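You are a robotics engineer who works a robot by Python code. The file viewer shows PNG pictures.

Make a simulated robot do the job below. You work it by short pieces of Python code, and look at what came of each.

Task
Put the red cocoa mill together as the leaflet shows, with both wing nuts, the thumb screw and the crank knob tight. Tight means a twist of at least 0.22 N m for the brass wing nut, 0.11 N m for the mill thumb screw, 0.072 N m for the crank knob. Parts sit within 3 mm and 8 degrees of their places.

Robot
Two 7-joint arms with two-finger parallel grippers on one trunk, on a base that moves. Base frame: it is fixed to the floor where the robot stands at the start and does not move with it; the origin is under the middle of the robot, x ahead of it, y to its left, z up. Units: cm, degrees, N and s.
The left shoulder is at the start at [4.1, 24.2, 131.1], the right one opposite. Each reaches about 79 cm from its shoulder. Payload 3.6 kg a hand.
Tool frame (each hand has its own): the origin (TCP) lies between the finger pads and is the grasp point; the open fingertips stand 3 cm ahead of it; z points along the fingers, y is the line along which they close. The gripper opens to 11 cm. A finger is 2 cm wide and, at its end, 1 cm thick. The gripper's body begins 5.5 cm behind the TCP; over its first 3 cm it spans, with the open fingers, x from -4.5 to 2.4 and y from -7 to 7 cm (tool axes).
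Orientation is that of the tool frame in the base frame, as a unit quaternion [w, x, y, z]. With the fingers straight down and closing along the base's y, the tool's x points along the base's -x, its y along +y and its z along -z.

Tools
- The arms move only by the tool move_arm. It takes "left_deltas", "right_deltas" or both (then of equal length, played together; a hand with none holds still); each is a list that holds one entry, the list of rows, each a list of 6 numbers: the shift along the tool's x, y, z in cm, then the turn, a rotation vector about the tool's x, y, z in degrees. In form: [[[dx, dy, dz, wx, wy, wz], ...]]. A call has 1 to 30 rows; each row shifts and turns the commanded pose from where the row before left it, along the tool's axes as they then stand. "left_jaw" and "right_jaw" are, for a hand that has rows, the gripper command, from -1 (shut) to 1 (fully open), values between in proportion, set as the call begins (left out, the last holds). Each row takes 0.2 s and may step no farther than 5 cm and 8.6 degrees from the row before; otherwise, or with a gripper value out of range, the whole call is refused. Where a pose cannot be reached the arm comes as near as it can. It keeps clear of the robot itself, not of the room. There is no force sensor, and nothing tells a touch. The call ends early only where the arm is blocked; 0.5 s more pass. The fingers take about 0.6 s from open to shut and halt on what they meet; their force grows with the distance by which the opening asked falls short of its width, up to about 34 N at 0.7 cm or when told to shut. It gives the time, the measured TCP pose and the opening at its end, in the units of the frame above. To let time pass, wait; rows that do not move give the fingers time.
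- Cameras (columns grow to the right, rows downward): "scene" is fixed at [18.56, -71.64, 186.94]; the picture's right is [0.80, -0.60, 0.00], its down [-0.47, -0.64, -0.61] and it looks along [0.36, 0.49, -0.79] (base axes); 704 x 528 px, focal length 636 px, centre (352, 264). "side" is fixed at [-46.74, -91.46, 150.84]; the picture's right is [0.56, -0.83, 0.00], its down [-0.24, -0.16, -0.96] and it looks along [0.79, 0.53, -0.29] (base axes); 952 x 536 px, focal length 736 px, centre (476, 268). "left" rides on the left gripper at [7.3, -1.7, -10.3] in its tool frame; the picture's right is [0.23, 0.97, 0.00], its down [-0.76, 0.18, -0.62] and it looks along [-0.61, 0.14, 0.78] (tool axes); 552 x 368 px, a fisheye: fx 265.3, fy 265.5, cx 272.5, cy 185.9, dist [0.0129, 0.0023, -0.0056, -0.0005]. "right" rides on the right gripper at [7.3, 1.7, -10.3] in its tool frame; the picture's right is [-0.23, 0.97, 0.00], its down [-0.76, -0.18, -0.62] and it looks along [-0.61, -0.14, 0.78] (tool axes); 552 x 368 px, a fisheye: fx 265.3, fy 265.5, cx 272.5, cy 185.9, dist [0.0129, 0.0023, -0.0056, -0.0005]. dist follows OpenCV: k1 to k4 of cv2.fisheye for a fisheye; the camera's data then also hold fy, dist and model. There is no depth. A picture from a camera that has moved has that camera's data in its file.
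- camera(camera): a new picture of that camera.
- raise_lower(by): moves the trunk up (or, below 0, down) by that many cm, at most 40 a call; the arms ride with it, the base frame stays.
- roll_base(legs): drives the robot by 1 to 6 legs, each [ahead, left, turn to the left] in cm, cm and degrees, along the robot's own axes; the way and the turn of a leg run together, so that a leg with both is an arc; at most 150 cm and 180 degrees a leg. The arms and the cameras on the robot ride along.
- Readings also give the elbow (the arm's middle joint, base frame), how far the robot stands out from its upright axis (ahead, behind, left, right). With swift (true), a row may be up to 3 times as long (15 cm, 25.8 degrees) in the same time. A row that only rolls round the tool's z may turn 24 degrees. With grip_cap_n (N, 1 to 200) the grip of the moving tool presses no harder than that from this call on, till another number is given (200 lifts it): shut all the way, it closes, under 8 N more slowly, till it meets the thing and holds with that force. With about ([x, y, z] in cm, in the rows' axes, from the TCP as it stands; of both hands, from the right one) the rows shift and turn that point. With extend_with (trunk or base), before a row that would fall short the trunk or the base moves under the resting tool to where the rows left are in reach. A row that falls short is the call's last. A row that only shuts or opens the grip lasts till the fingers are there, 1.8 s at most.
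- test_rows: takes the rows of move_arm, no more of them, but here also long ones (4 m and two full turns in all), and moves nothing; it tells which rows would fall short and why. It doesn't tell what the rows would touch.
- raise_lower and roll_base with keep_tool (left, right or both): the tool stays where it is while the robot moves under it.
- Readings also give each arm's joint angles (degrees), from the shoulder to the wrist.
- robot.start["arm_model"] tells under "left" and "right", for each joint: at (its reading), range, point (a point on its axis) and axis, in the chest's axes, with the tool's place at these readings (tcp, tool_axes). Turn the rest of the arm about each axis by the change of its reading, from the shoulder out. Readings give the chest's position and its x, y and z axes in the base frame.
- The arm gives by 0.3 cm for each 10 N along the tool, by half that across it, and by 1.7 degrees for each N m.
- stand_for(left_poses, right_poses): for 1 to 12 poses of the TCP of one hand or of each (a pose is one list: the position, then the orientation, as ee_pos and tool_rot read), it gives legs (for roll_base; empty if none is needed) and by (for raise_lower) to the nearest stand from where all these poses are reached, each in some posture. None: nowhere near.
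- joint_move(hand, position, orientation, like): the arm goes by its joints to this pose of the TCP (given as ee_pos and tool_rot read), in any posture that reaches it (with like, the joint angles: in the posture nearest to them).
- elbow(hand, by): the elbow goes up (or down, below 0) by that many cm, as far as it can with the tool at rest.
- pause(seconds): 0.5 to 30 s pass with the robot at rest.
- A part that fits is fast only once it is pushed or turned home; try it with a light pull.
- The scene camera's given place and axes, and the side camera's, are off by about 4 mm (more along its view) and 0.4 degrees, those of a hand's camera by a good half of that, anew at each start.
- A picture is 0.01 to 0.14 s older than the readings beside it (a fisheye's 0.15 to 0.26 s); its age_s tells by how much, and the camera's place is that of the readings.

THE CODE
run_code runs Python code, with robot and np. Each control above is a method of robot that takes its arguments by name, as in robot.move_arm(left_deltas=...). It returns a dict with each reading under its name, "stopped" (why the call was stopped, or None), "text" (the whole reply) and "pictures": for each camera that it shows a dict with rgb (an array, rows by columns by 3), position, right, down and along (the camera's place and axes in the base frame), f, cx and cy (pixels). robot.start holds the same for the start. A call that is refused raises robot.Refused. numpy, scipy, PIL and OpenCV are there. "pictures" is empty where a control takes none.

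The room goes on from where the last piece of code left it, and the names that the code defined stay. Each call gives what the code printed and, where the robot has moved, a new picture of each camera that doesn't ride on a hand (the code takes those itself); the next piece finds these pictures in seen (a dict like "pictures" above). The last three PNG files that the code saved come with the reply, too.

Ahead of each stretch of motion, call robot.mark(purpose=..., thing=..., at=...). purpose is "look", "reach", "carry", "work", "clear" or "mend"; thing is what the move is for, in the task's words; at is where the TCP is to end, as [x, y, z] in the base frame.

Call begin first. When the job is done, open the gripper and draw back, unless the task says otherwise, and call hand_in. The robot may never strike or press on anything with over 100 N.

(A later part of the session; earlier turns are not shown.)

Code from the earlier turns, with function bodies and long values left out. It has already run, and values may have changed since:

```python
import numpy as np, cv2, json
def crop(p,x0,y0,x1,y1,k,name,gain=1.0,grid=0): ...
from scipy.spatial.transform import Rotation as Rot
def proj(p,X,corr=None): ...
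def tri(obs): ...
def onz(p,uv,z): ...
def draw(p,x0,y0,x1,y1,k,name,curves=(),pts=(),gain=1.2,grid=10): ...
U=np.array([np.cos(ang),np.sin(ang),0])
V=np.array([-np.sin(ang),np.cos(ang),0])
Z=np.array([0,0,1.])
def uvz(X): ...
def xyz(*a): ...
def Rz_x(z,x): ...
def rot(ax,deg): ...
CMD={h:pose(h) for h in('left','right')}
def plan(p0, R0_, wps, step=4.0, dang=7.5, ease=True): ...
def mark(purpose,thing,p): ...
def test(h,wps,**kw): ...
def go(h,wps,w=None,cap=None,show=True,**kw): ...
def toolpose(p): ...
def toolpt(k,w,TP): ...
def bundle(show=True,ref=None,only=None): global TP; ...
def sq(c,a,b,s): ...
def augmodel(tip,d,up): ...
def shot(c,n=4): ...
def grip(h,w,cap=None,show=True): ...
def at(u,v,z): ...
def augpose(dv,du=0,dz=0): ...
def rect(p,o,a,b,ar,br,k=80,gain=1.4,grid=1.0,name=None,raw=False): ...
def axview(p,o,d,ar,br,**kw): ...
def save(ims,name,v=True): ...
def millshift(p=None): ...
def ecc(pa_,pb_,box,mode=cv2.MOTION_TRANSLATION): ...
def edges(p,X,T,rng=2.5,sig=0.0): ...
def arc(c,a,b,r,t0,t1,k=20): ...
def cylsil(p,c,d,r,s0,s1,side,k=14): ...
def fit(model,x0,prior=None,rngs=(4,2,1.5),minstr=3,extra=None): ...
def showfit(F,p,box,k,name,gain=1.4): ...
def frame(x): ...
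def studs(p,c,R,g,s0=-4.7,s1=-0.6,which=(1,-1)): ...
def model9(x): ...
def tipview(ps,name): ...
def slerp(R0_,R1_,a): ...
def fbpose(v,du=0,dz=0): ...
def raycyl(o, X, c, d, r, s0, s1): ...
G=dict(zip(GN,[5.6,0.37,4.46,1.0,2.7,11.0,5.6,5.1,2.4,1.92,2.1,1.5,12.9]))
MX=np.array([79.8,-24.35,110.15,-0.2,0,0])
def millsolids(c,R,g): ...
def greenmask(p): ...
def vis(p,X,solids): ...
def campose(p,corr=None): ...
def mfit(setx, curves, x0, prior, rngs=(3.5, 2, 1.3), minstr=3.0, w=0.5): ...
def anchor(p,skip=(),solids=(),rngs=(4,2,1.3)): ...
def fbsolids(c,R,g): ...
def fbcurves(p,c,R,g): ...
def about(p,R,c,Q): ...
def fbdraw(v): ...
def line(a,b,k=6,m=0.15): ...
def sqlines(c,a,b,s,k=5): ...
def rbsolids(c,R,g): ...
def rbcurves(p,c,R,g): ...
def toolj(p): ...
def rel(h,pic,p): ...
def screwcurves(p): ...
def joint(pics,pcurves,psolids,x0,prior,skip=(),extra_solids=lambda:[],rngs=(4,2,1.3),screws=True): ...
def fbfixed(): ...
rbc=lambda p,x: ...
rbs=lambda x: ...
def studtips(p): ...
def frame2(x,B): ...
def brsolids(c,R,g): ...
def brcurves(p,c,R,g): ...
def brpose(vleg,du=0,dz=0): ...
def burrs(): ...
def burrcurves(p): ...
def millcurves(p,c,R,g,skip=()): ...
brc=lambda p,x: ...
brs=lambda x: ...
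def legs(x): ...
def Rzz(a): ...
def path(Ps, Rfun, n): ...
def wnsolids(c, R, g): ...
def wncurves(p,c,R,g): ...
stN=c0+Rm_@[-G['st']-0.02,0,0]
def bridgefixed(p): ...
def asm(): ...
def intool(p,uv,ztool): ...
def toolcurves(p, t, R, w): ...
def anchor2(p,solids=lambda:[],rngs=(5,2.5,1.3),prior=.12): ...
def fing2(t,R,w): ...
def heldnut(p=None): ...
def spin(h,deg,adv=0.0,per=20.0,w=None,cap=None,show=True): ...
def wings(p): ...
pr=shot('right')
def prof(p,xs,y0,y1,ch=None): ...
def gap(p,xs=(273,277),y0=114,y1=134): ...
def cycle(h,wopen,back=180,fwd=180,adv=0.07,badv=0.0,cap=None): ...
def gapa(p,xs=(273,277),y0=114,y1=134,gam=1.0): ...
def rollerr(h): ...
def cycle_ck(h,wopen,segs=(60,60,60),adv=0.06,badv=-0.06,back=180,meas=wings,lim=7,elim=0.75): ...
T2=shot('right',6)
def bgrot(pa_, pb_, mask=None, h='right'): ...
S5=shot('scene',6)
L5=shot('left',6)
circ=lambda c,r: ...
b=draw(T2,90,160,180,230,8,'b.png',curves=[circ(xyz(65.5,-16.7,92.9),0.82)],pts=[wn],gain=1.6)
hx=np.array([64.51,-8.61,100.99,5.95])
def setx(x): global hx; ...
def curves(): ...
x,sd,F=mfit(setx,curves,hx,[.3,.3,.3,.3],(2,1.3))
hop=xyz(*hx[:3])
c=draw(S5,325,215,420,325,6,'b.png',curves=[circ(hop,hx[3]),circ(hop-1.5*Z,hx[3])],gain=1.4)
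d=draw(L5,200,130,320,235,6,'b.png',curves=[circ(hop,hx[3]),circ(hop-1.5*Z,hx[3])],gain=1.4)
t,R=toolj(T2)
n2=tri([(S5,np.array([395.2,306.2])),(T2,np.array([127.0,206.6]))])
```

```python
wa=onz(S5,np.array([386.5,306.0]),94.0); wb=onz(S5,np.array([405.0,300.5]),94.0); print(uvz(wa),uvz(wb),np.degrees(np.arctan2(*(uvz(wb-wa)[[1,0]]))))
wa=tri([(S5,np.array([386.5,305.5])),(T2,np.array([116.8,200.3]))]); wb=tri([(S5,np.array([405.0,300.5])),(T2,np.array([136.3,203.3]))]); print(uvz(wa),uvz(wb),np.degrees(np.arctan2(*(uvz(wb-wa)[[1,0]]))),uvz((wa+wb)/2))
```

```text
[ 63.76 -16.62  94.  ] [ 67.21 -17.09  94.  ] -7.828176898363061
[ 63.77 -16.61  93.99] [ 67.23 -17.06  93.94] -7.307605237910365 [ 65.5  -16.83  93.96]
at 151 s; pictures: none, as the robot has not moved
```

```python
def boxpts(xr,yr,zr,d=0.5):
    ax=[np.linspace(a,b,max(2,int(np.ceil((b-a)/d))+1)) for a,b in (xr,yr,zr)]
    P=np.stack(np.meshgrid(*ax,indexing='ij'),-1).reshape(-1,3)
    on=np.zeros(len(P),bool)
    for i,a in enumerate(ax): on|=(P[:,i]==a[0])|(P[:,i]==a[-1])
    return P[on]
def handpts(h,w):
    s=1 if h=='right' else -1; G_={}
    f=np.vstack([boxpts((-1,1),(w/2,w/2+1),(0,2.6),.4),boxpts((-1,1),(w/2,w/2+0.7),(2.6,2.9),.4),boxpts((-1,1),(w/2,w/2+1.5),(-4.7,0)),boxpts((-1.45,1.45),(w/2,w/2+1.5),(-5.7,-4.7))])
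    G_['finger']=np.vstack([f,f*[1,-1,1]])
    G_['block']=boxpts((-2.3,2.3),(-5.7,5.7),(-8,-5.65))
    G_['body']=boxpts((-4.5,2.6),(-5.8,5.8),(-13,-6.5),.8)
    a=np.linspace(0,2*np.pi,24,endpoint=False); G_['wrist']=np.array([[5*np.cos(t),5*np.sin(t),z] for t in a for z in np.arange(-28,-12,1.5)])
    G_['camera']=np.vstack([boxpts((5.8,10.5),(s*1.9-2.2,s*1.9+2.2),(-14,-9),.8),boxpts((4,9),(-1.5+s,1.5+s),(-17,-13),.8)])
    return G_
def sdcyl(P,c,d,r,t0,t1):
    q=P-c; t=q@d; rr=np.linalg.norm(q-t[:,None]*d,axis=1); a=rr-r; b=np.maximum(t0-t,t-t1)
    return np.where((a>0)|(b>0),np.hypot(np.maximum(a,0),np.maximum(b,0)),np.maximum(a,b))
def sdbox(P,lo,hi):
    q=np.stack([P@U,P@V,P[:,2]],1); d=np.maximum(np.array(lo)-q,q-np.array(hi))
    return np.where((d>0).any(1),np.linalg.norm(np.maximum(d,0),axis=1),d.max(1))
c0,Rm_=frame(MX); dM=Rm_[:,1]; aM=Rm_[:,0]
OB={}
OB['mill']=millsolids(c0,Rm_,G)+asm()+[(c0,dM,0.75,12,15.3),(c0+5.46*dM,Z,3,-18,-14)]
OB['nut1']=[(c0+5.6*aM,dM,0.85,-5.3,-4.1),(c0+5.6*aM,dM,2.15,-6.5,-4.7)]
OB['hopper']=[(hop,Z,6.0,-1.8,0)]+[(hop,Z,r,-z-1,-z) for z,r in zip((1.8,2.8,3.8,4.8,5.8),(6.0,5.2,4.4,3.6,2.9))]+[(hop,Z,2.9,-10,-6)]
OB['crank']=[(xyz(52.0,-7.5,91.7),Z,1.3,0,8.2),(xyz(52.82,-18.5,91.7),Z,1.45,0,1.7)]
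OB['knob']=[(xyz(49.53,-27.76,91.7),Z,1.7,0,2.7)]
OB['thumb']=[(xyz(47.47,-39.6,91.7),Z,1.9,0,4.4)]
BX={'board':((44,-44,80),(72.5,-2,91.7)),'counter':((43,-200,0),(110,31,91)),'millfoot':((73,-27,90),(87,-11,94.2)),'leaflet':((87.5,-14,90),(99,28,120.5)),'wall':((99,-200,0),(130,100,250)),'cupboard':((68,-200,145),(110,100,250)),'fridge':((35,31,0),(110,100,160)),
    'racks':((53,-33.5,90),(64.5,-21.5,93.8))}
def clear(h,poses,w,held=None,skip=(),top=4):
    Gs=handpts(h,w); 
    if held is not None: Gs['held']=held
    best={}
    for i,ps_ in enumerate(poses):
        p,R=ps_[0],ps_[1]
        for g,P in Gs.items():
            W=p+P@R.T
            for o,L in list(OB.items())+list(BX.items()):
                if o in skip or (g,o) in skip: continue
                d=min(sdcyl(W,*s).min() for s in L) if o in OB else sdbox(W,*L).min()
                if d<best.get((g,o),(1e9,))[0]: best[(g,o)]=(round(float(d),2),i)
    return sorted([(v,k) for k,v in best.items()])[:top]
wdir=rot(Z,-7.5)@U
Rg2=rot(wdir,10)@Rz_x(-Z,-wdir); print(uvz(Rg2[:,2]),uvz(Rg2[:,0]))
N2=xyz(65.5,-16.83,91.79)
# tool axis through the boss at mid grip height
tipc=N2+0.52*Z; tipc=tipc+np.cross(Z,wdir)*0.05
pg2=tipc-2.87*Rg2[:,2]; pre2=pg2-3.6*Rg2[:,2]
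print(uvz(pg2),clear('right',[(pg2,Rg2),(pre2,Rg2)],2.6))
p0,R0_=CMD['right']
def sm(a,b,s): t=np.clip((s-a)/(b-a),0,1); return t*t*(3-2*t)
Ps=[p0,p0-4.5*V,xyz(77,-39.5,108.5),xyz(67.5,-34,104),xyz(65.4,-24,100.6),pre2]
W=path(Ps,lambda s:slerp(R0_,Rg2,np.clip((s-0.12)/0.78,0,1)),22)
print(clear('right',W,4.8,top=6)); 
for w_ in W: print(uvz(w_[0]),end=' ')
print(len(plan(*CMD['right'],W,dang=8.4))); print(test('right',W+[(pg2,Rg2)],dang=8.4))
```

```text
[ 0.02  0.17 -0.98] [-0.99  0.13  0.  ]
[ 65.44 -17.27  95.14] [((0.23, 0), ('finger', 'board')), ((0.31, 0), ('finger', 'hopper')), ((0.41, 0), ('block', 'hopper')), ((0.93, 0), ('finger', 'counter'))]
[((-0.53, 21), ('finger', 'hopper')), ((-0.01, 15), ('body', 'mill')), ((0.05, 0), ('finger', 'nut1')), ((1.88, 21), ('finger', 'racks')), ((1.91, 15), ('block', 'mill')), ((2.05, 0), ('finger', 'mill'))]
[ 85.66 -33.54 110.04] [ 85.64 -35.18 110.04] [ 85.38 -36.22 110.04] [ 84.31 -37.06 109.91] [ 82.43 -37.92 109.61] [ 80.18 -38.71 109.21] [ 77.99 -39.3  108.75] [ 76.18 -39.55 108.26] [ 74.18 -39.21 107.57] [ 72.06 -38.36 106.73] [ 70.08 -37.14 105.82] [ 68.5  -35.71 104.91] [ 67.56 -34.2  104.1 ] [ 67.14 -32.59 103.39] [ 66.71 -30.7  102.71] [ 66.27 -28.67 102.05] [ 65.87 -26.61 101.42] [ 65.51 -24.66 100.81] [ 65.26 -22.89 100.24] [ 65.18 -21.18  99.69] [ 65.23 -19.51  99.17] [ 65.36 -17.89  98.68] 22
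every row is in reach
at 151 s; pictures: scene, side
```

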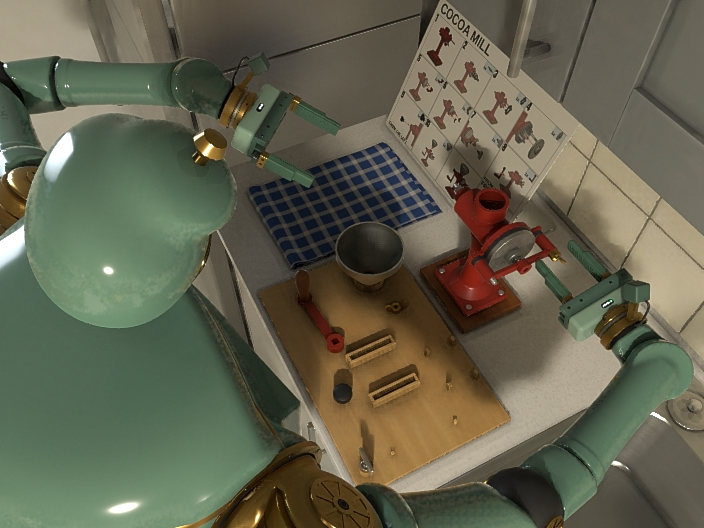

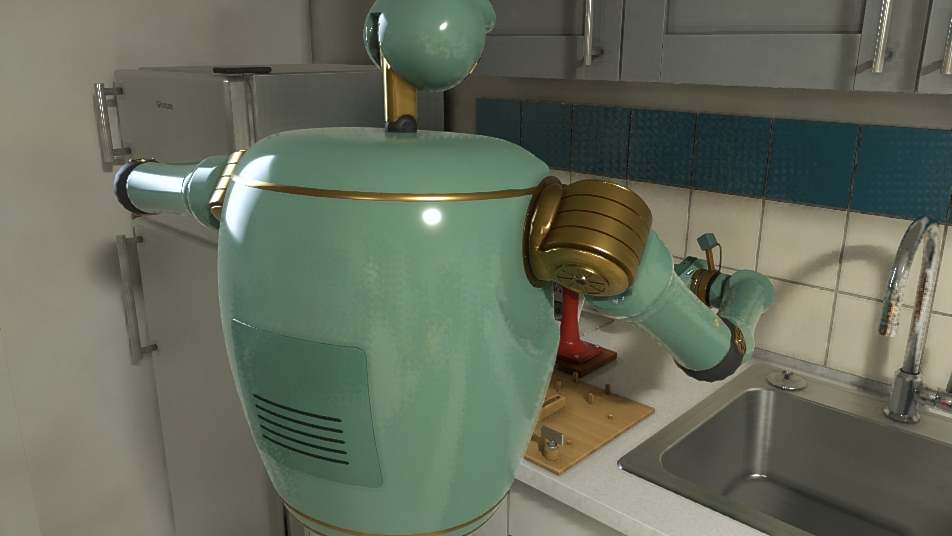

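```python
OB['hopper']=[(hop,Z,5.97,-1.6,0)]+[(hop,Z,5.97-0.7*(z-1.6),-z-0.3,-z) for z in np.arange(1.6,6.5,0.3)]+[(hop,Z,2.9,-10,-6)]
Ps=[p0,p0-4.5*V,xyz(77,-40,108.5),xyz(66,-35,104),xyz(63.6,-25,100.6),pre2]
W=path(Ps,lambda s:slerp(R0_,Rg2,np.clip((s-0.12)/0.72,0,1)),21)
print(clear('right',W[:3],4.8),clear('right',W[2:],2.6,top=6),clear('right',[(pg2,Rg2)],2.6))
cl=clear('right',W[2:],2.6,top=1)[0][0][0]; print(len(plan(*CMD['right'],W,dang=8.4)))
if cl>0.5:
    mark('clear','brass wing nut',W[2][0]); go('right',W[:3],dang=8.4)
    mark('reach','second brass wing nut',pg2); go('right',W[3:],w=2.6,dang=8.4)
    R50=shot('right',5); crop(R50,100,20,460,260,3,'a.png',gain=1.4,grid=20)
```

```text
[((0.05, 0), ('finger', 'nut1')), ((2.13, 0), ('finger', 'mill')), ((6.59, 0), ('body', 'wall')), ((7.25, 0), ('block', 'wall'))] [((0.49, 18), ('finger', 'hopper')), ((1.95, 12), ('body', 'mill')), ((2.15, 17), ('finger', 'racks')), ((2.72, 0), ('finger', 'nut1')), ((3.78, 18), ('finger', 'board')), ((3.87, 11), ('block', 'mill'))] [((0.23, 0), ('finger', 'board')), ((0.41, 0), ('block', 'hopper')), ((0.47, 0), ('finger', 'hopper')), ((0.93, 0), ('finger', 'counter'))]
21
at 151 s; pictures: none, as the robot has not moved
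```

```python
Rg2=rot(wdir,11)@Rz_x(-Z,-wdir); pg2=tipc+0.02*Z-2.87*Rg2[:,2]; pre2=pg2-3.4*Rg2[:,2]-0.45*V
Ps=[p0,p0-4.5*V,xyz(77,-40,108.5),xyz(66,-35,104),xyz(63.6,-25,100.6),pre2]
W=path(Ps,lambda s:slerp(R0_,Rg2,np.clip((s-0.12)/0.72,0,1)),21)
print(clear('right',W[2:],2.6,top=3),clear('right',[(pg2,Rg2)],2.6))
cl=clear('right',W[2:],2.6,top=1)[0][0][0]
if cl>0.7:
    mark('clear','brass wing nut',W[2][0]); go('right',W[:3],dang=8.4)
    mark('reach','second brass wing nut',pg2); go('right',W[3:],w=2.6,dang=8.4)
    R50=shot('right',5); crop(R50,100,20,460,260,3,'a.png',gain=1.4,grid=20)
```

```text
[((1.02, 18), ('finger', 'hopper')), ((2.0, 12), ('body', 'mill')), ((2.0, 17), ('finger', 'racks'))] [((0.22, 0), ('finger', 'board')), ((0.47, 0), ('block', 'hopper')), ((0.56, 0), ('finger', 'hopper')), ((0.92, 0), ('finger', 'counter'))]
right t 152.2 [ 85.19 -36.33 109.75] err [-0.04  0.14 -0.27] [ 0.08  0.18 -0.51] w 4.81 q [ 46.  23. -17.  53. 143. -93. 104.] el [ 57. -60. 112.]
right t 156.3 [ 65.25 -18.39  98.46] err [-0.1   0.02 -0.02] [-0.31  0.05 -0.33] w 2.62 q [  53.    6.  -62.   86.   86. -115.  125.] el [ 57. -49. 112.]
at 156 s; pictures: scene, side, a.png
```

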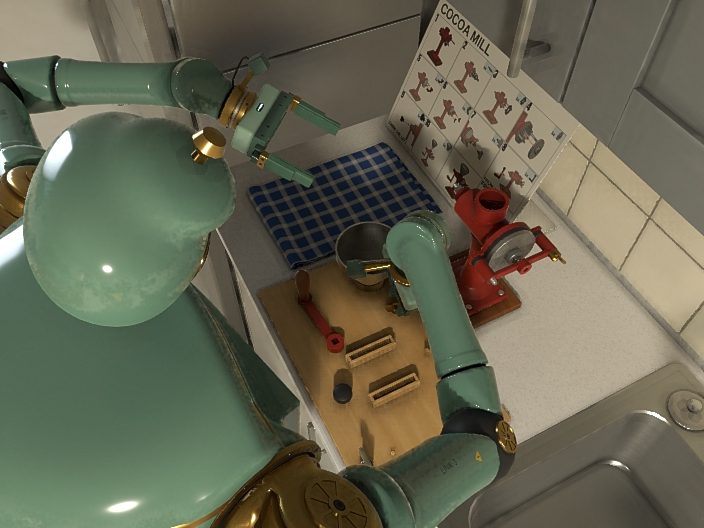

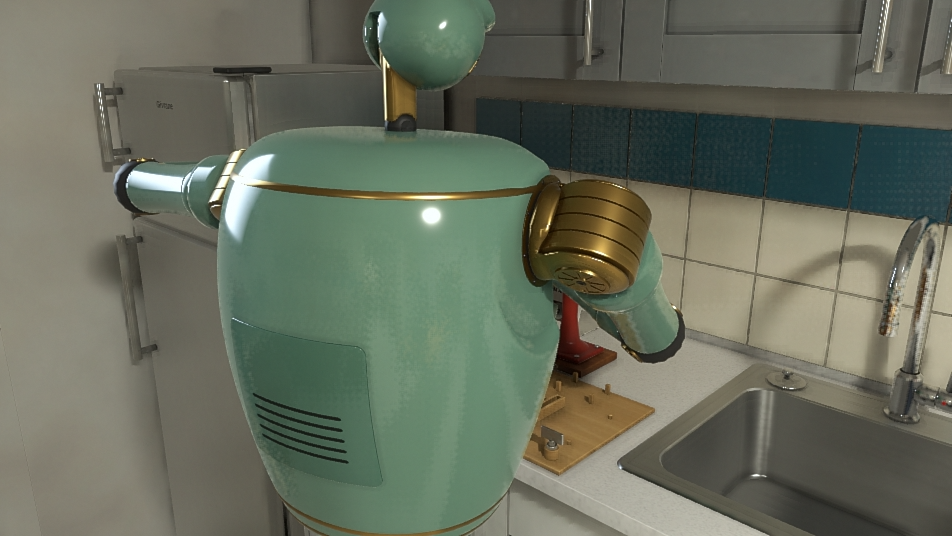

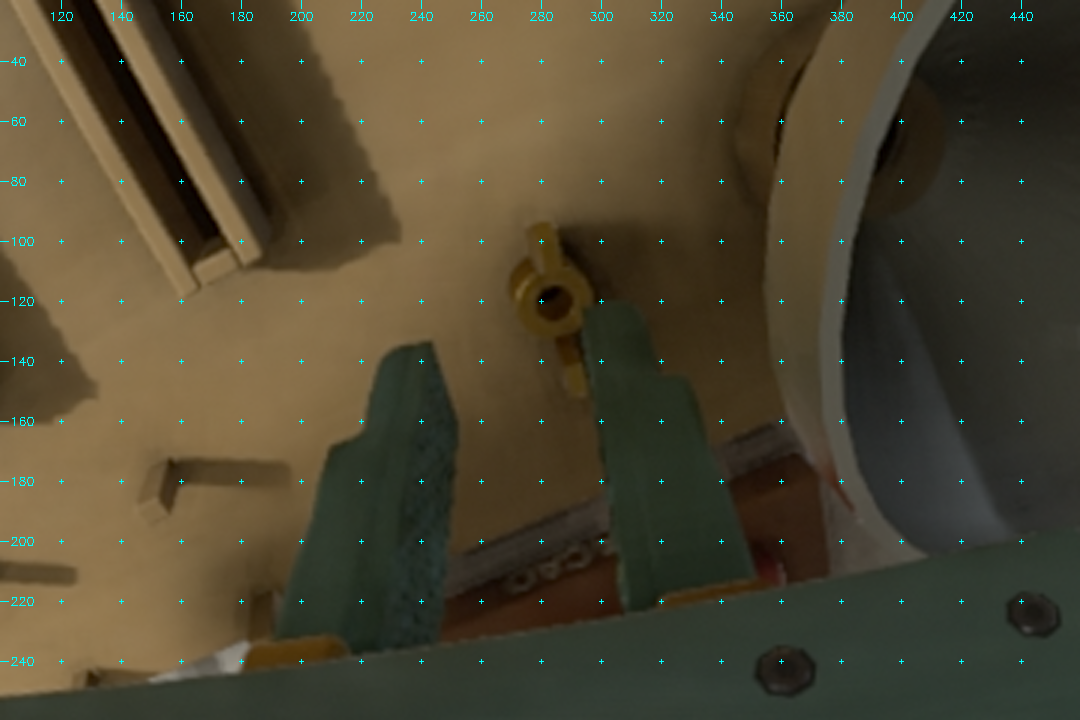

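```python
R50['jit']=np.zeros(6)
c_=onz(R50,np.array([284.0,120.2]),92.9); print(uvz(c_))
print(uvz(tri([(R50,np.array([284.0,120.2])),(S5,np.array([395.2,306.2])),(T2,np.array([127.0,206.6]))])))
wa=onz(R50,np.array([279.5,96.0]),94.0); wb=onz(R50,np.array([292,149.5]),94.0); print(uvz(wa),uvz(wb),np.degrees(np.arctan2(*(uvz(wb-wa)[[1,0]]))))
a=draw(R50,255,85,315,160,10,'a.png',curves=[circ(c_,0.82),circ(c_,0.4),circ(c_-1.11*Z,0.82)],gain=1.5)
b=draw(R50,335,0,470,220,3.4,'a.png',curves=[circ(hop,5.95),circ(hop,5.6),circ(hop-1.5*Z,5.95)],gain=1.5,grid=20)
save([a,b],'a.png',False); print(uvz(toolj(R50)[0]),uvz(CMD['right'][0]))
```

```text
[ 65.49 -16.53  92.9 ]
[ 65.42 -16.6   92.98]
[ 63.4  -16.33  94.  ] [ 67.13 -16.82  94.  ] -7.599020944242944
[ 65.1  -18.33  98.43] [ 65.35 -18.42  98.48]
at 156 s; pictures: a.png
```

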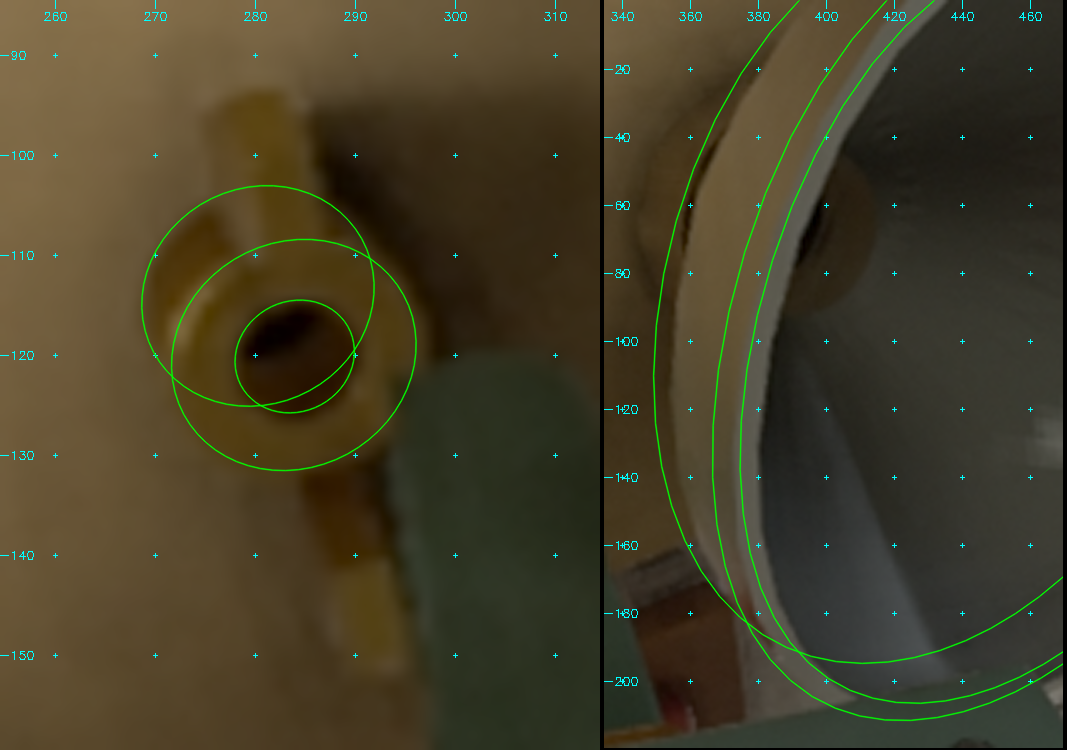

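```python
nx=np.array([65.5,-16.83,92.9])
def setx(x):
    global nx
    R50['jit']=x[:6].copy(); nx=x[6:].copy()
def curves():
    c=xyz(*nx); out=[]
    out.append((R50,*arc(c,U,V,0.41,0,340,18),[]))
    out.append((R50,*arc(c,U,V,0.86,-80,-30,6),[])); out.append((R50,*arc(c,U,V,0.86,100,150,6),[]))
    out.append((R50,*arc(c-1.11*Z,U,V,0.86,-150,-100,6),[]))
    out.append((R50,*arc(hop,U,V,5.95,-140,-50,25),[])); out.append((R50,*arc(hop,U,V,5.62,-140,-50,25),[]))
    return out
R50['jit']=np.zeros(6); t,Rc=campose(R50); j0=np.r_[Rc.T@(-0.3*V),0,0,0]
x,sd,F=mfit(setx,curves,np.r_[j0,nx],[.15]*3+[.12]*3+[.08,.08,.08],(2.5,1.5,1.2)); print(x,sd)
c_=xyz(*nx)
a=draw(R50,255,85,315,160,10,'a.png',curves=[circ(c_,0.86),circ(c_,0.41),circ(c_-1.11*Z,0.86)],gain=1.5)
b=draw(R50,335,0,470,220,3.4,'a.png',curves=[circ(hop,5.95),circ(hop,5.62),circ(hop-1.5*Z,5.95)],gain=1.5,grid=20)
save([a,b],'a.png',False); t,Rt=toolj(R50); print(uvz(t),uvz(CMD['right'][0]),uvz(Rt[:,2]),uvz(Rg2[:,2]))
```

```text
[ -0.19  -0.05   0.11   0.03  -0.02  -0.04  65.44 -16.69  92.84] [0.03 0.03 0.07 0.11 0.12 0.12 0.04 0.03 0.07]
[ 65.06 -18.5   98.27] [ 65.35 -18.42  98.48] [ 0.02  0.18 -0.98] [ 0.02  0.19 -0.98]
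at 156 s; pictures: a.png
```

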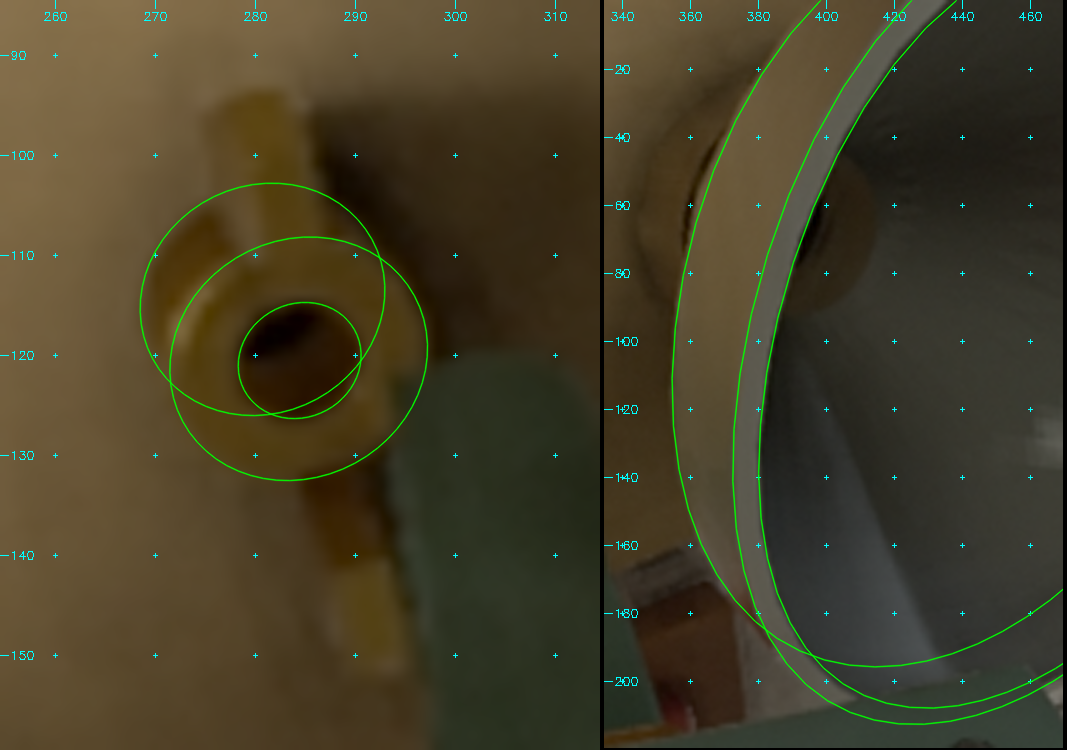

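```python
tipc=xyz(*nx)+(0.55-1.11)*Z
pg=rel('right',R50,tipc-2.87*Rg2[:,2]); print(uvz(pg))
go('right',[(pg-1.6*Rg2[:,2],Rg2,1.5),(pg,Rg2,0.8)])
R51=shot('right',5); R51['jit']=R50['jit'].copy()
c_=xyz(*nx)
a=draw(R51,225,90,325,200,7,'a.png',curves=[circ(c_,0.86),circ(c_,0.41),circ(c_-1.11*Z,0.86)],gain=1.5)
L6=shot('left',4); b=crop(L6,220,100,380,230,6,'a.png',gain=1.4)
save([a,b],'a.png',False)
```

```text
[ 65.66 -17.14  95.31]
right t 157.5 [ 65.7  -17.04  95.26] err [ 0.04  0.11 -0.05] [-0.2   0.05 -0.33] w 2.62 q [  51.    3.  -62.   79.   79. -108.  118.] el [ 56. -48. 111.]
at 158 s; pictures: scene, side, a.png
```

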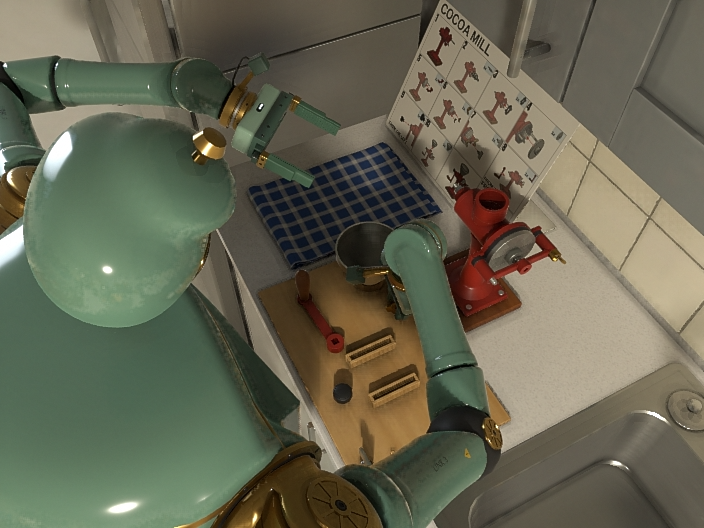

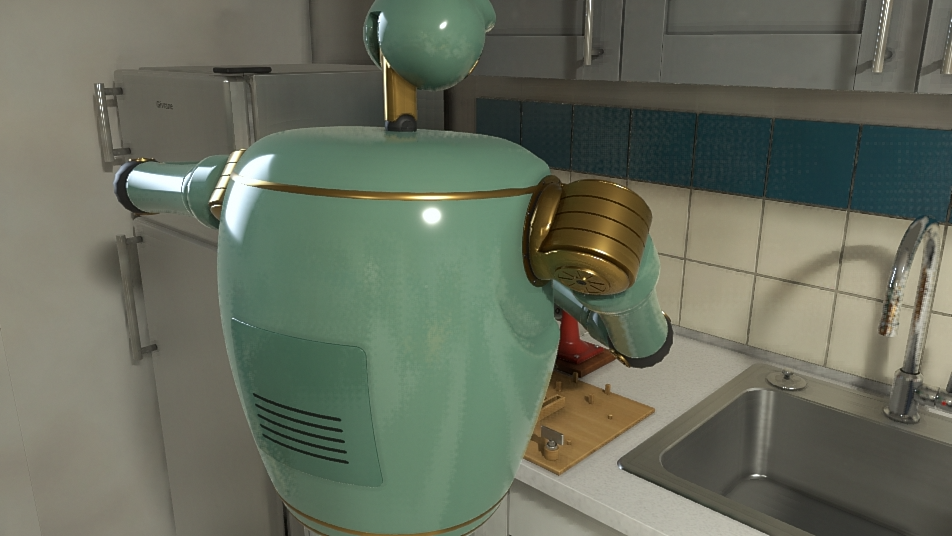

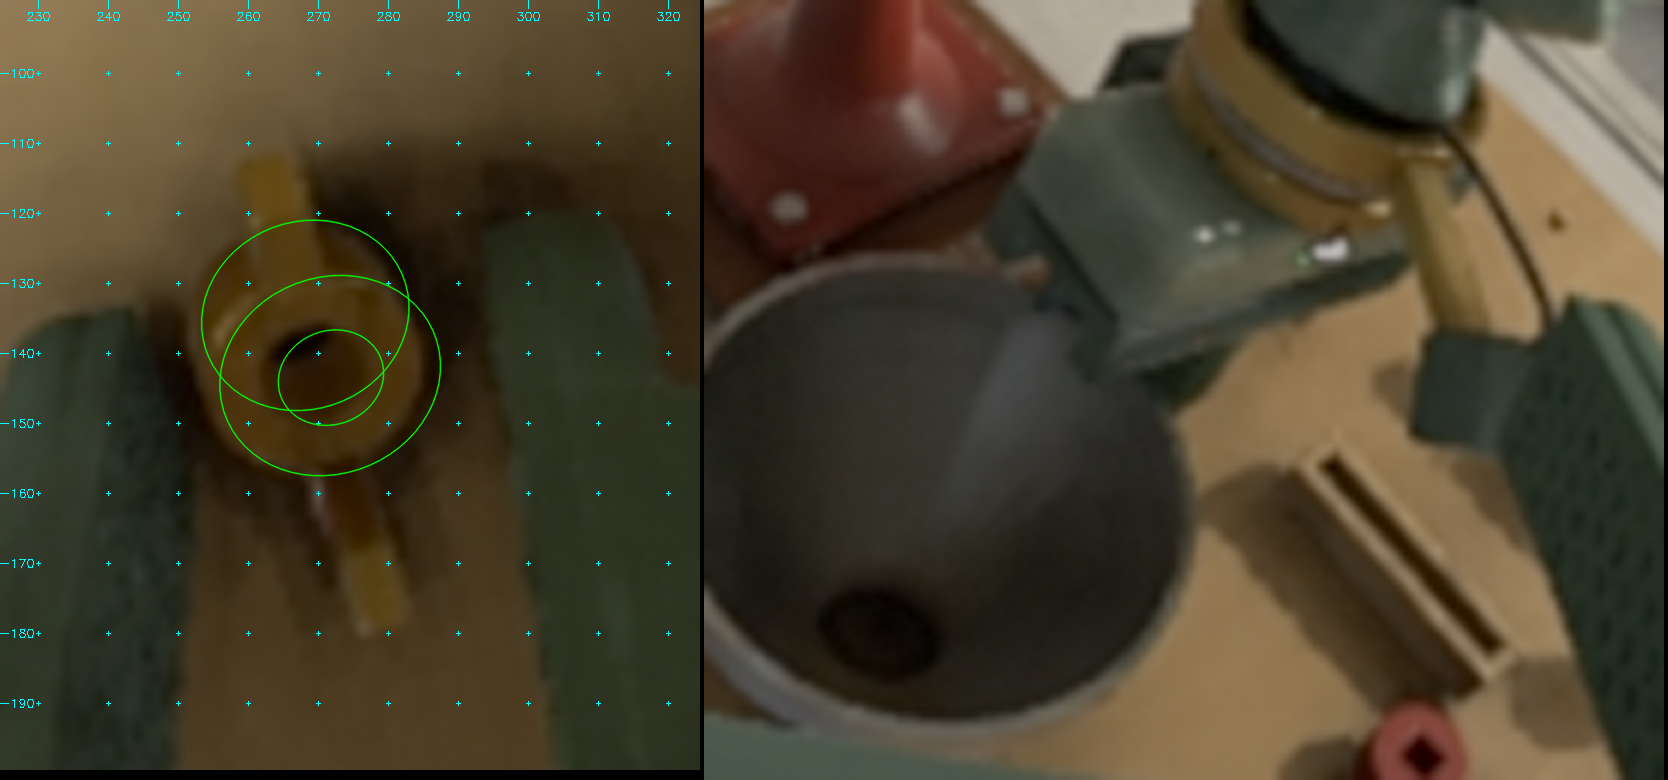

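```python
def setx(x): R51['jit']=x[:6].copy()
def curves():
    c=xyz(*nx); out=[]
    out.append((R51,*arc(c,U,V,0.41,0,340,18),[]))
    out.append((R51,*arc(c,U,V,0.86,-80,-30,6),[])); out.append((R51,*arc(c,U,V,0.86,20,150,10),[]))
    out.append((R51,*arc(c-1.11*Z,U,V,0.86,-150,-100,6),[]))
    out.append((R51,*arc(hop-1.5*Z,U,V,5.95,-150,-110,25),[]))
    return out
x,sd,F=mfit(setx,curves,R50['jit']+[0.13,0,0,0,0,0],[.15]*3+[.12]*3,(2.5,1.5,1.2)); print(x,sd)
t,Rt=toolj(R51); print(uvz(t),Rt.T@(xyz(*nx)-t))
a=draw(R51,225,90,325,200,7,'a.png',curves=[circ(c_,0.86),circ(c_,0.41),circ(c_-1.11*Z,0.86)],gain=1.5)
b=draw(R51,300,0,552,260,3,'a.png',curves=[circ(hop,5.95),circ(hop,5.62),circ(hop-1.5*Z,5.95)],gain=1.5,grid=20)
save([a,b],'a.png',False)
```

```text
[-0.02  0.04 -0.1   0.11 -0.14  0.  ] [0.02 0.03 0.05 0.1  0.09 0.11]
[ 65.61 -17.07  95.3 ] [ 0.2  -0.11  2.48]
at 158 s; pictures: a.png
```

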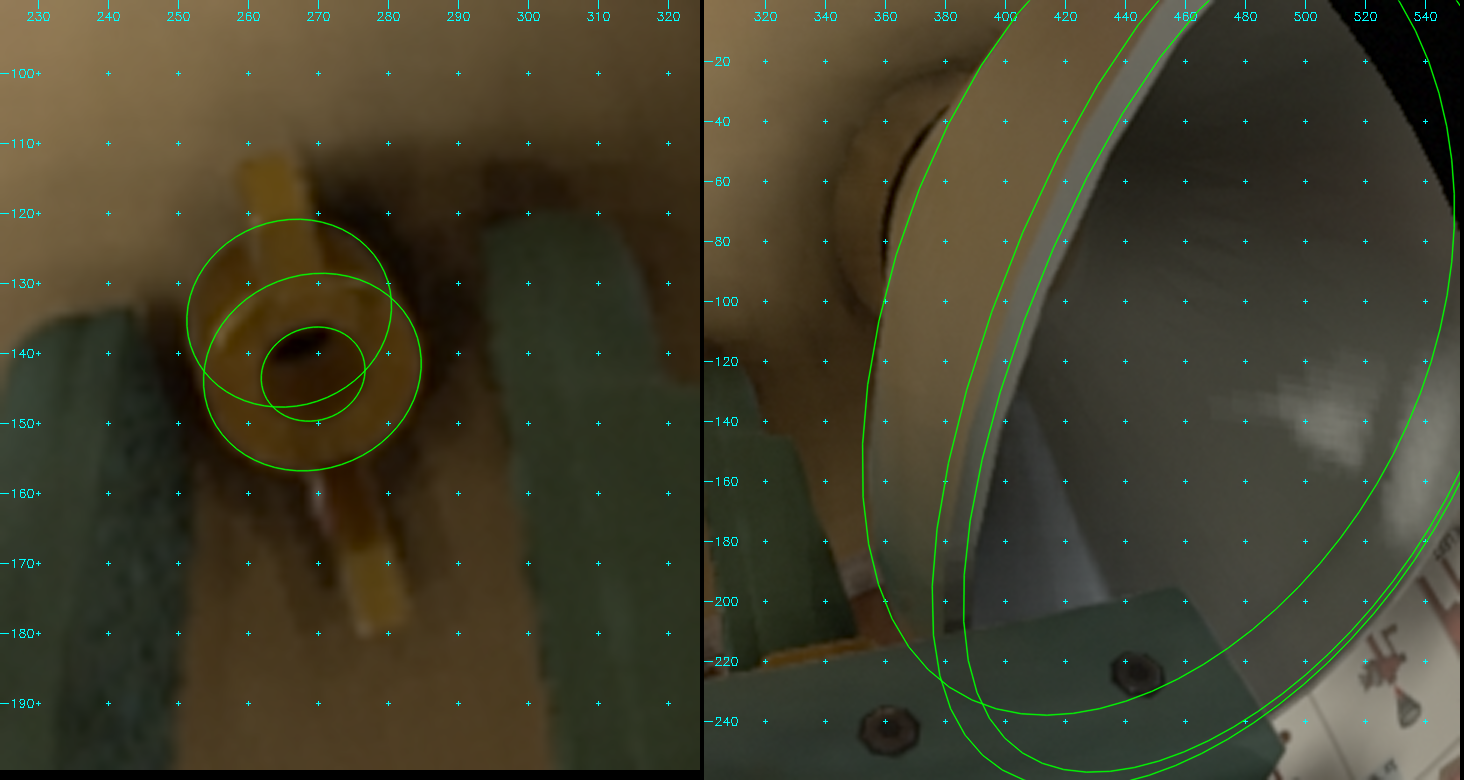

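```python
def curves():
    c=xyz(*nx); out=[]
    out.append((R51,*arc(c,U,V,0.41,0,340,18),[]))
    out.append((R51,*arc(c,U,V,0.86,-80,-30,6),[])); out.append((R51,*arc(c,U,V,0.86,20,150,10),[]))
    out.append((R51,*arc(c-1.11*Z,U,V,0.86,-150,-100,6),[]))
    out.append((R51,*arc(hop,U,V,5.62,-160,-95,25),[]))
    return out
x,sd,F=mfit(setx,curves,R51['jit']+[-0.08,0,0.05,0,0,0],[.15]*3+[.12]*3,(3,1.5,1.2)); print(x,sd)
t,Rt=toolj(R51); print(uvz(t),Rt.T@(xyz(*nx)-t))
a=draw(R51,225,90,325,200,7,'a.png',curves=[circ(c_,0.86),circ(c_,0.41),circ(c_-1.11*Z,0.86)],gain=1.5)
b=draw(R51,300,0,552,260,3,'a.png',curves=[circ(hop,5.95),circ(hop,5.62),circ(hop-1.5*Z,5.95)],gain=1.5,grid=20)
save([a,b],'a.png',False)
print(clear('right',[(t,Rt)],2.6))
```

```text
[-0.03  0.01  0.1   0.12 -0.12  0.02] [0.03 0.02 0.03 0.08 0.1  0.11]
[ 65.7  -17.07  95.11] [ 0.3  -0.08  2.3 ]
[((0.19, 0), ('finger', 'board')), ((0.34, 0), ('finger', 'hopper')), ((0.38, 0), ('block', 'hopper')), ((0.89, 0), ('finger', 'counter'))]
at 158 s; pictures: a.png
```

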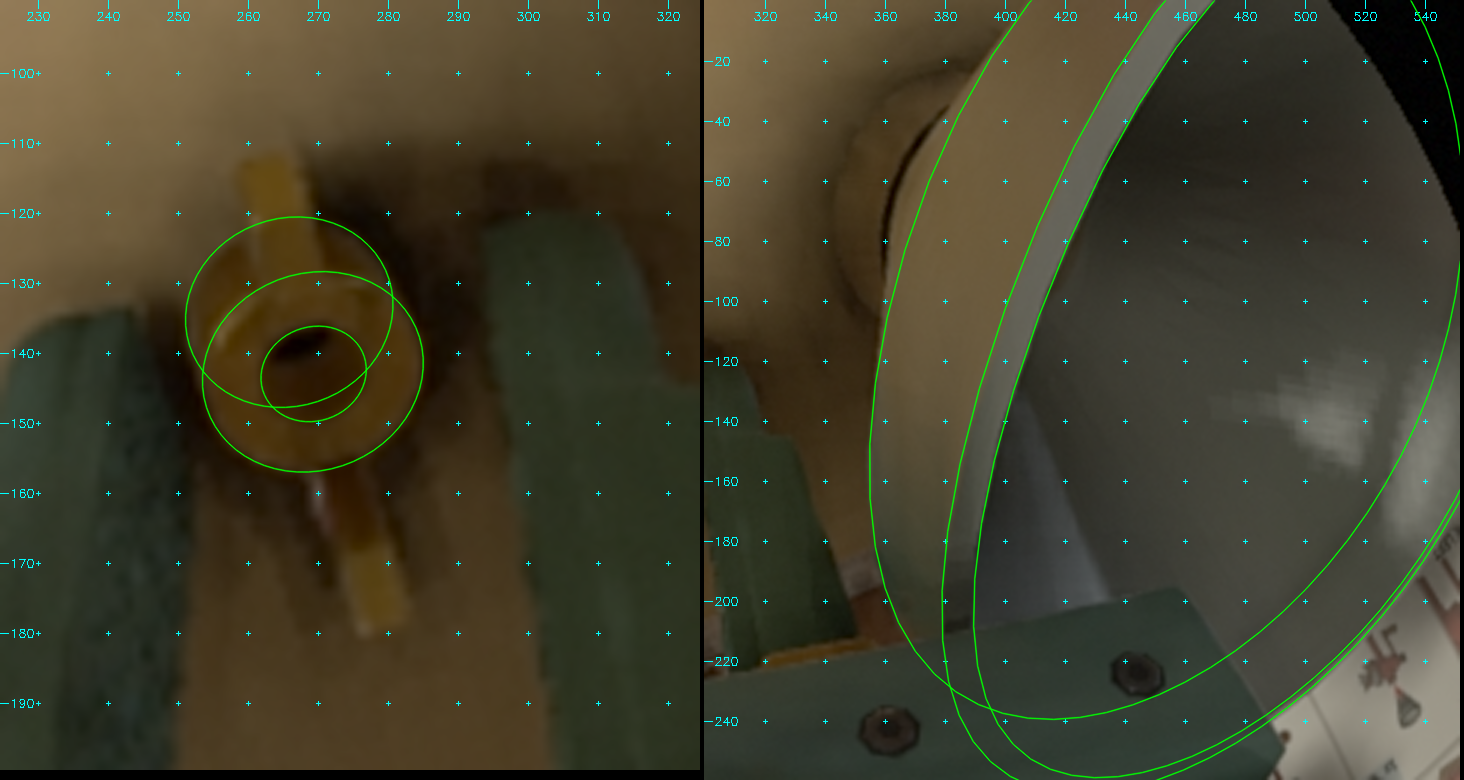

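```python
p,R=CMD['right']
go('right',[(p+R@np.array([0.27,-0.1,0.03]),R)])
grip('right',0)
R52=shot('right',5); R52['jit']=np.zeros(6)
a=crop(R52,225,90,325,200,7,'a.png',gain=1.6,grid=10); b=crop(pr,225,90,325,200,7,'a.png',gain=1.6,grid=10); save([a,b],'a.png',False)
```

```text
right t 158.0 [ 65.56 -17.26  95.16] err [ 0.17 -0.06 -0.1 ] [-0.08 -0.08 -0.23] w 2.62 q [  51.    3.  -63.   79.   79. -108.  118.] el [ 56. -48. 111.]
grip 1.46 [ 65.51 -17.21  95.16] None t 158.6
at 159 s; pictures: scene, side, a.png
```

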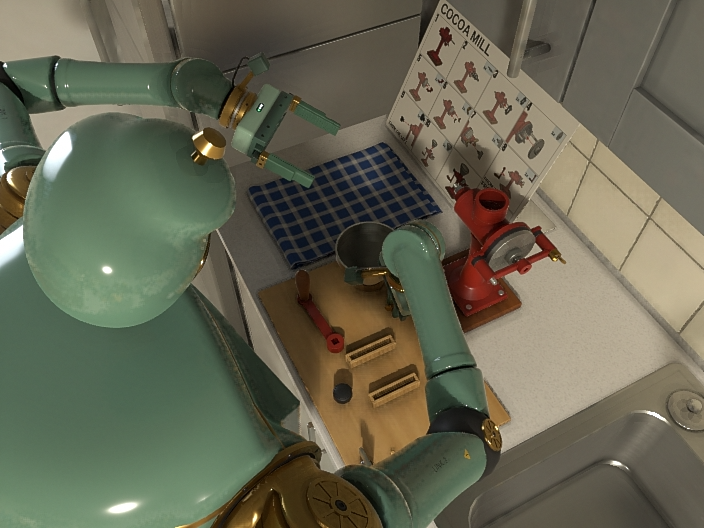

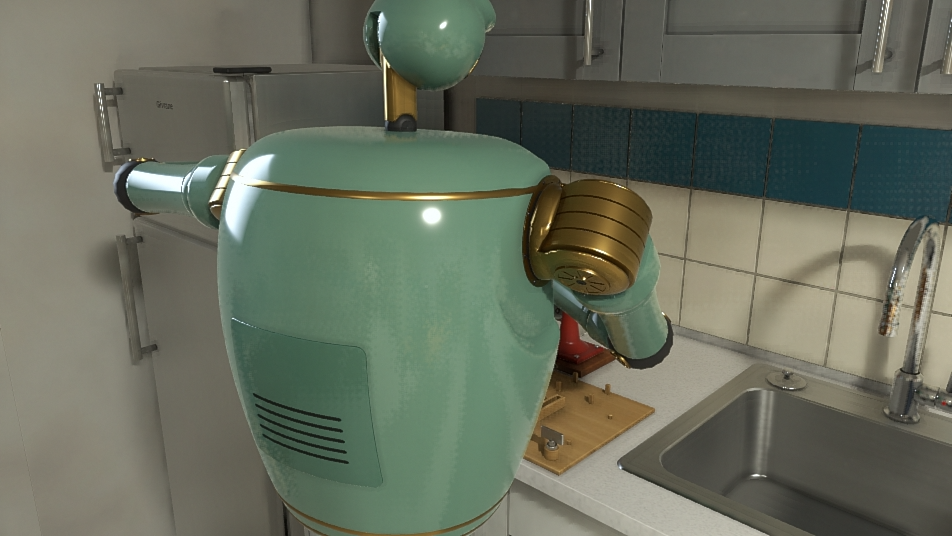

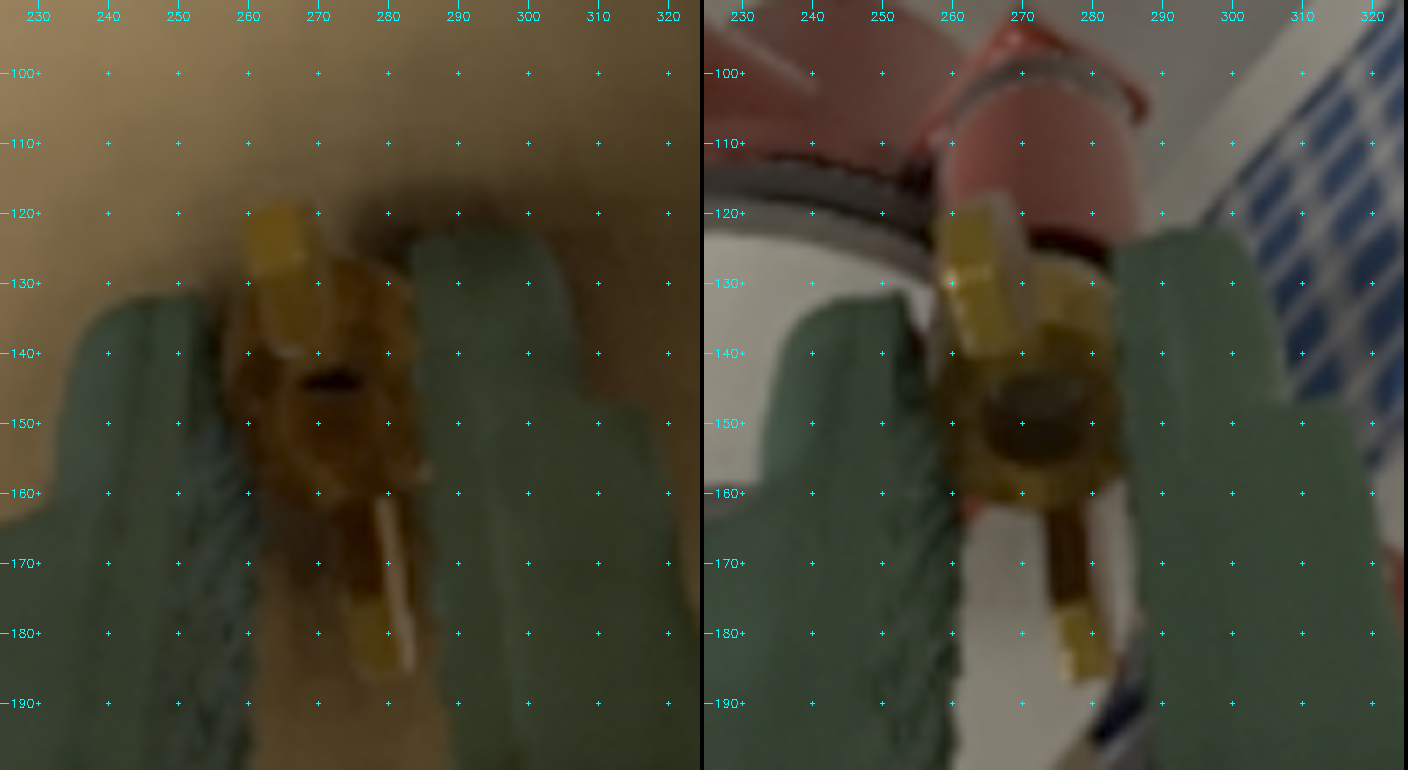

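```python
p0,R0_=CMD['right']; Rw=rot(Z,-0.13)@Rz_x(V,U)
Rw180=Rw@Rzz(180)
preN=stN-(5.05+1.1+3.25)*dM-0.12*Z; print(uvz(stN),uvz(preN))
Ps=[p0,p0-3.0*R0_[:,2]-0.6*V,xyz(63.8,-25,100.6),xyz(65.5,-34,104),xyz(71,-38,108.3),preN-2.2*dM,preN]
def Rf(s):
    a=np.clip((s-0.14)/0.72,0,1); b=np.clip((s-0.27)/0.68,0,1)
    return slerp(R0_,Rw180,a)@Rzz(-180*b)
W=path(Ps,Rf,34)
heldN=np.vstack([boxpts((-.86,.86),(-.86,.86),(2.1,3.25),.4),boxpts((-2.1,2.1),(-.2,.2),(1.0,2.5),.4)])
print(clear('right',W,1.5,held=heldN,top=6)); print(len(plan(*CMD['right'],W,dang=8.4)))
print(test('right',W[1::2],dang=30))
```

```text
[ 74.25 -24.24 110.1 ] [ 74.23 -33.64 109.99]
[((0.94, 0), ('finger', 'hopper')), ((1.11, 0), ('held', 'board')), ((1.15, 33), ('held', 'mill')), ((1.34, 0), ('finger', 'board')), ((1.48, 0), ('block', 'hopper')), ((1.53, 33), ('finger', 'mill'))]
53
every row is in reach
at 159 s; pictures: scene, side
```

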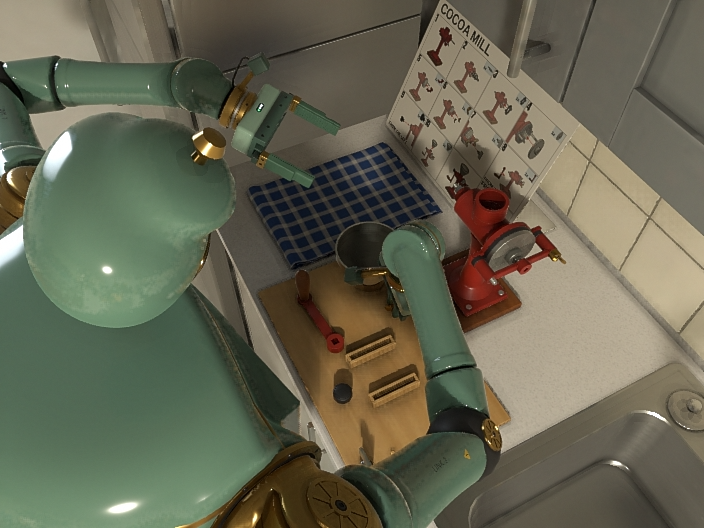

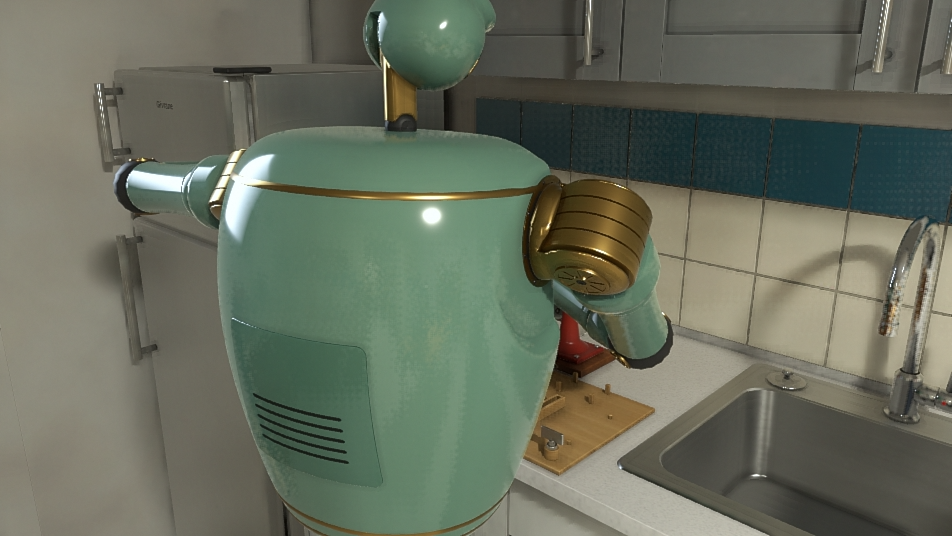

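```python
def flow(h,Ps,Rf,step=3.5,dang=8.3,slow=(1.3,1.3)):
    D=[CMD[h]]+[(w[0],w[1]) for w in path(Ps,Rf,600)]
    dl=np.array([np.linalg.norm(b[0]-a[0]) for a,b in zip(D,D[1:])]); da=np.array([np.degrees(Rot.from_matrix(a[1].T@b[1]).magnitude()) for a,b in zip(D,D[1:])])
    L=np.cumsum(dl); st=np.minimum(step,np.minimum(slow[0]+0.6*L,slow[1]+0.6*(L[-1]-L)))
    c=np.r_[0,np.cumsum(np.maximum(dl/st,da/dang))]; n=int(np.ceil(c[-1]*1.02))
    return [D[min(600,int(np.searchsorted(c,c[-1]*k/n-1e-9)))]+(5,) for k in range(1,n+1)]
def Rf(s):
    a=np.clip((s-0.14)/0.72,0,1); b=np.clip((s-0.22)/0.74,0,1)
    return slerp(R0_,Rw180,a)@Rzz(-180*b)
W=flow('right',Ps,Rf); print(len(W),len(plan(*CMD['right'],W,dang=8.55)))
cl=clear('right',W[2:-2],1.5,held=heldN,top=4); print(cl)
if cl[0][0][0]>1.2 and len(W)<=33:
    mark('carry','second brass wing nut',preN+1.1*dM); go('right',W,dang=8.55)
    R53=shot('right',5); crop(R53,130,20,430,260,3.5,'a.png',gain=1.4,grid=20)
```

```text
29 29
[((2.48, 0), ('held', 'racks')), ((2.6, 0), ('finger', 'racks')), ((3.22, 24), ('held', 'mill')), ((3.58, 24), ('finger', 'mill'))]
right t 164.9 [ 74.3  -33.57 109.86] err [ 0.07  0.08 -0.13] [-0.17  0.15 -0.1 ] w 1.46 q [  22.   17.   -3.   91.  127.  -87. -136.] el [ 47. -60. 104.]
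at 165 s; pictures: scene, side, a.png
```

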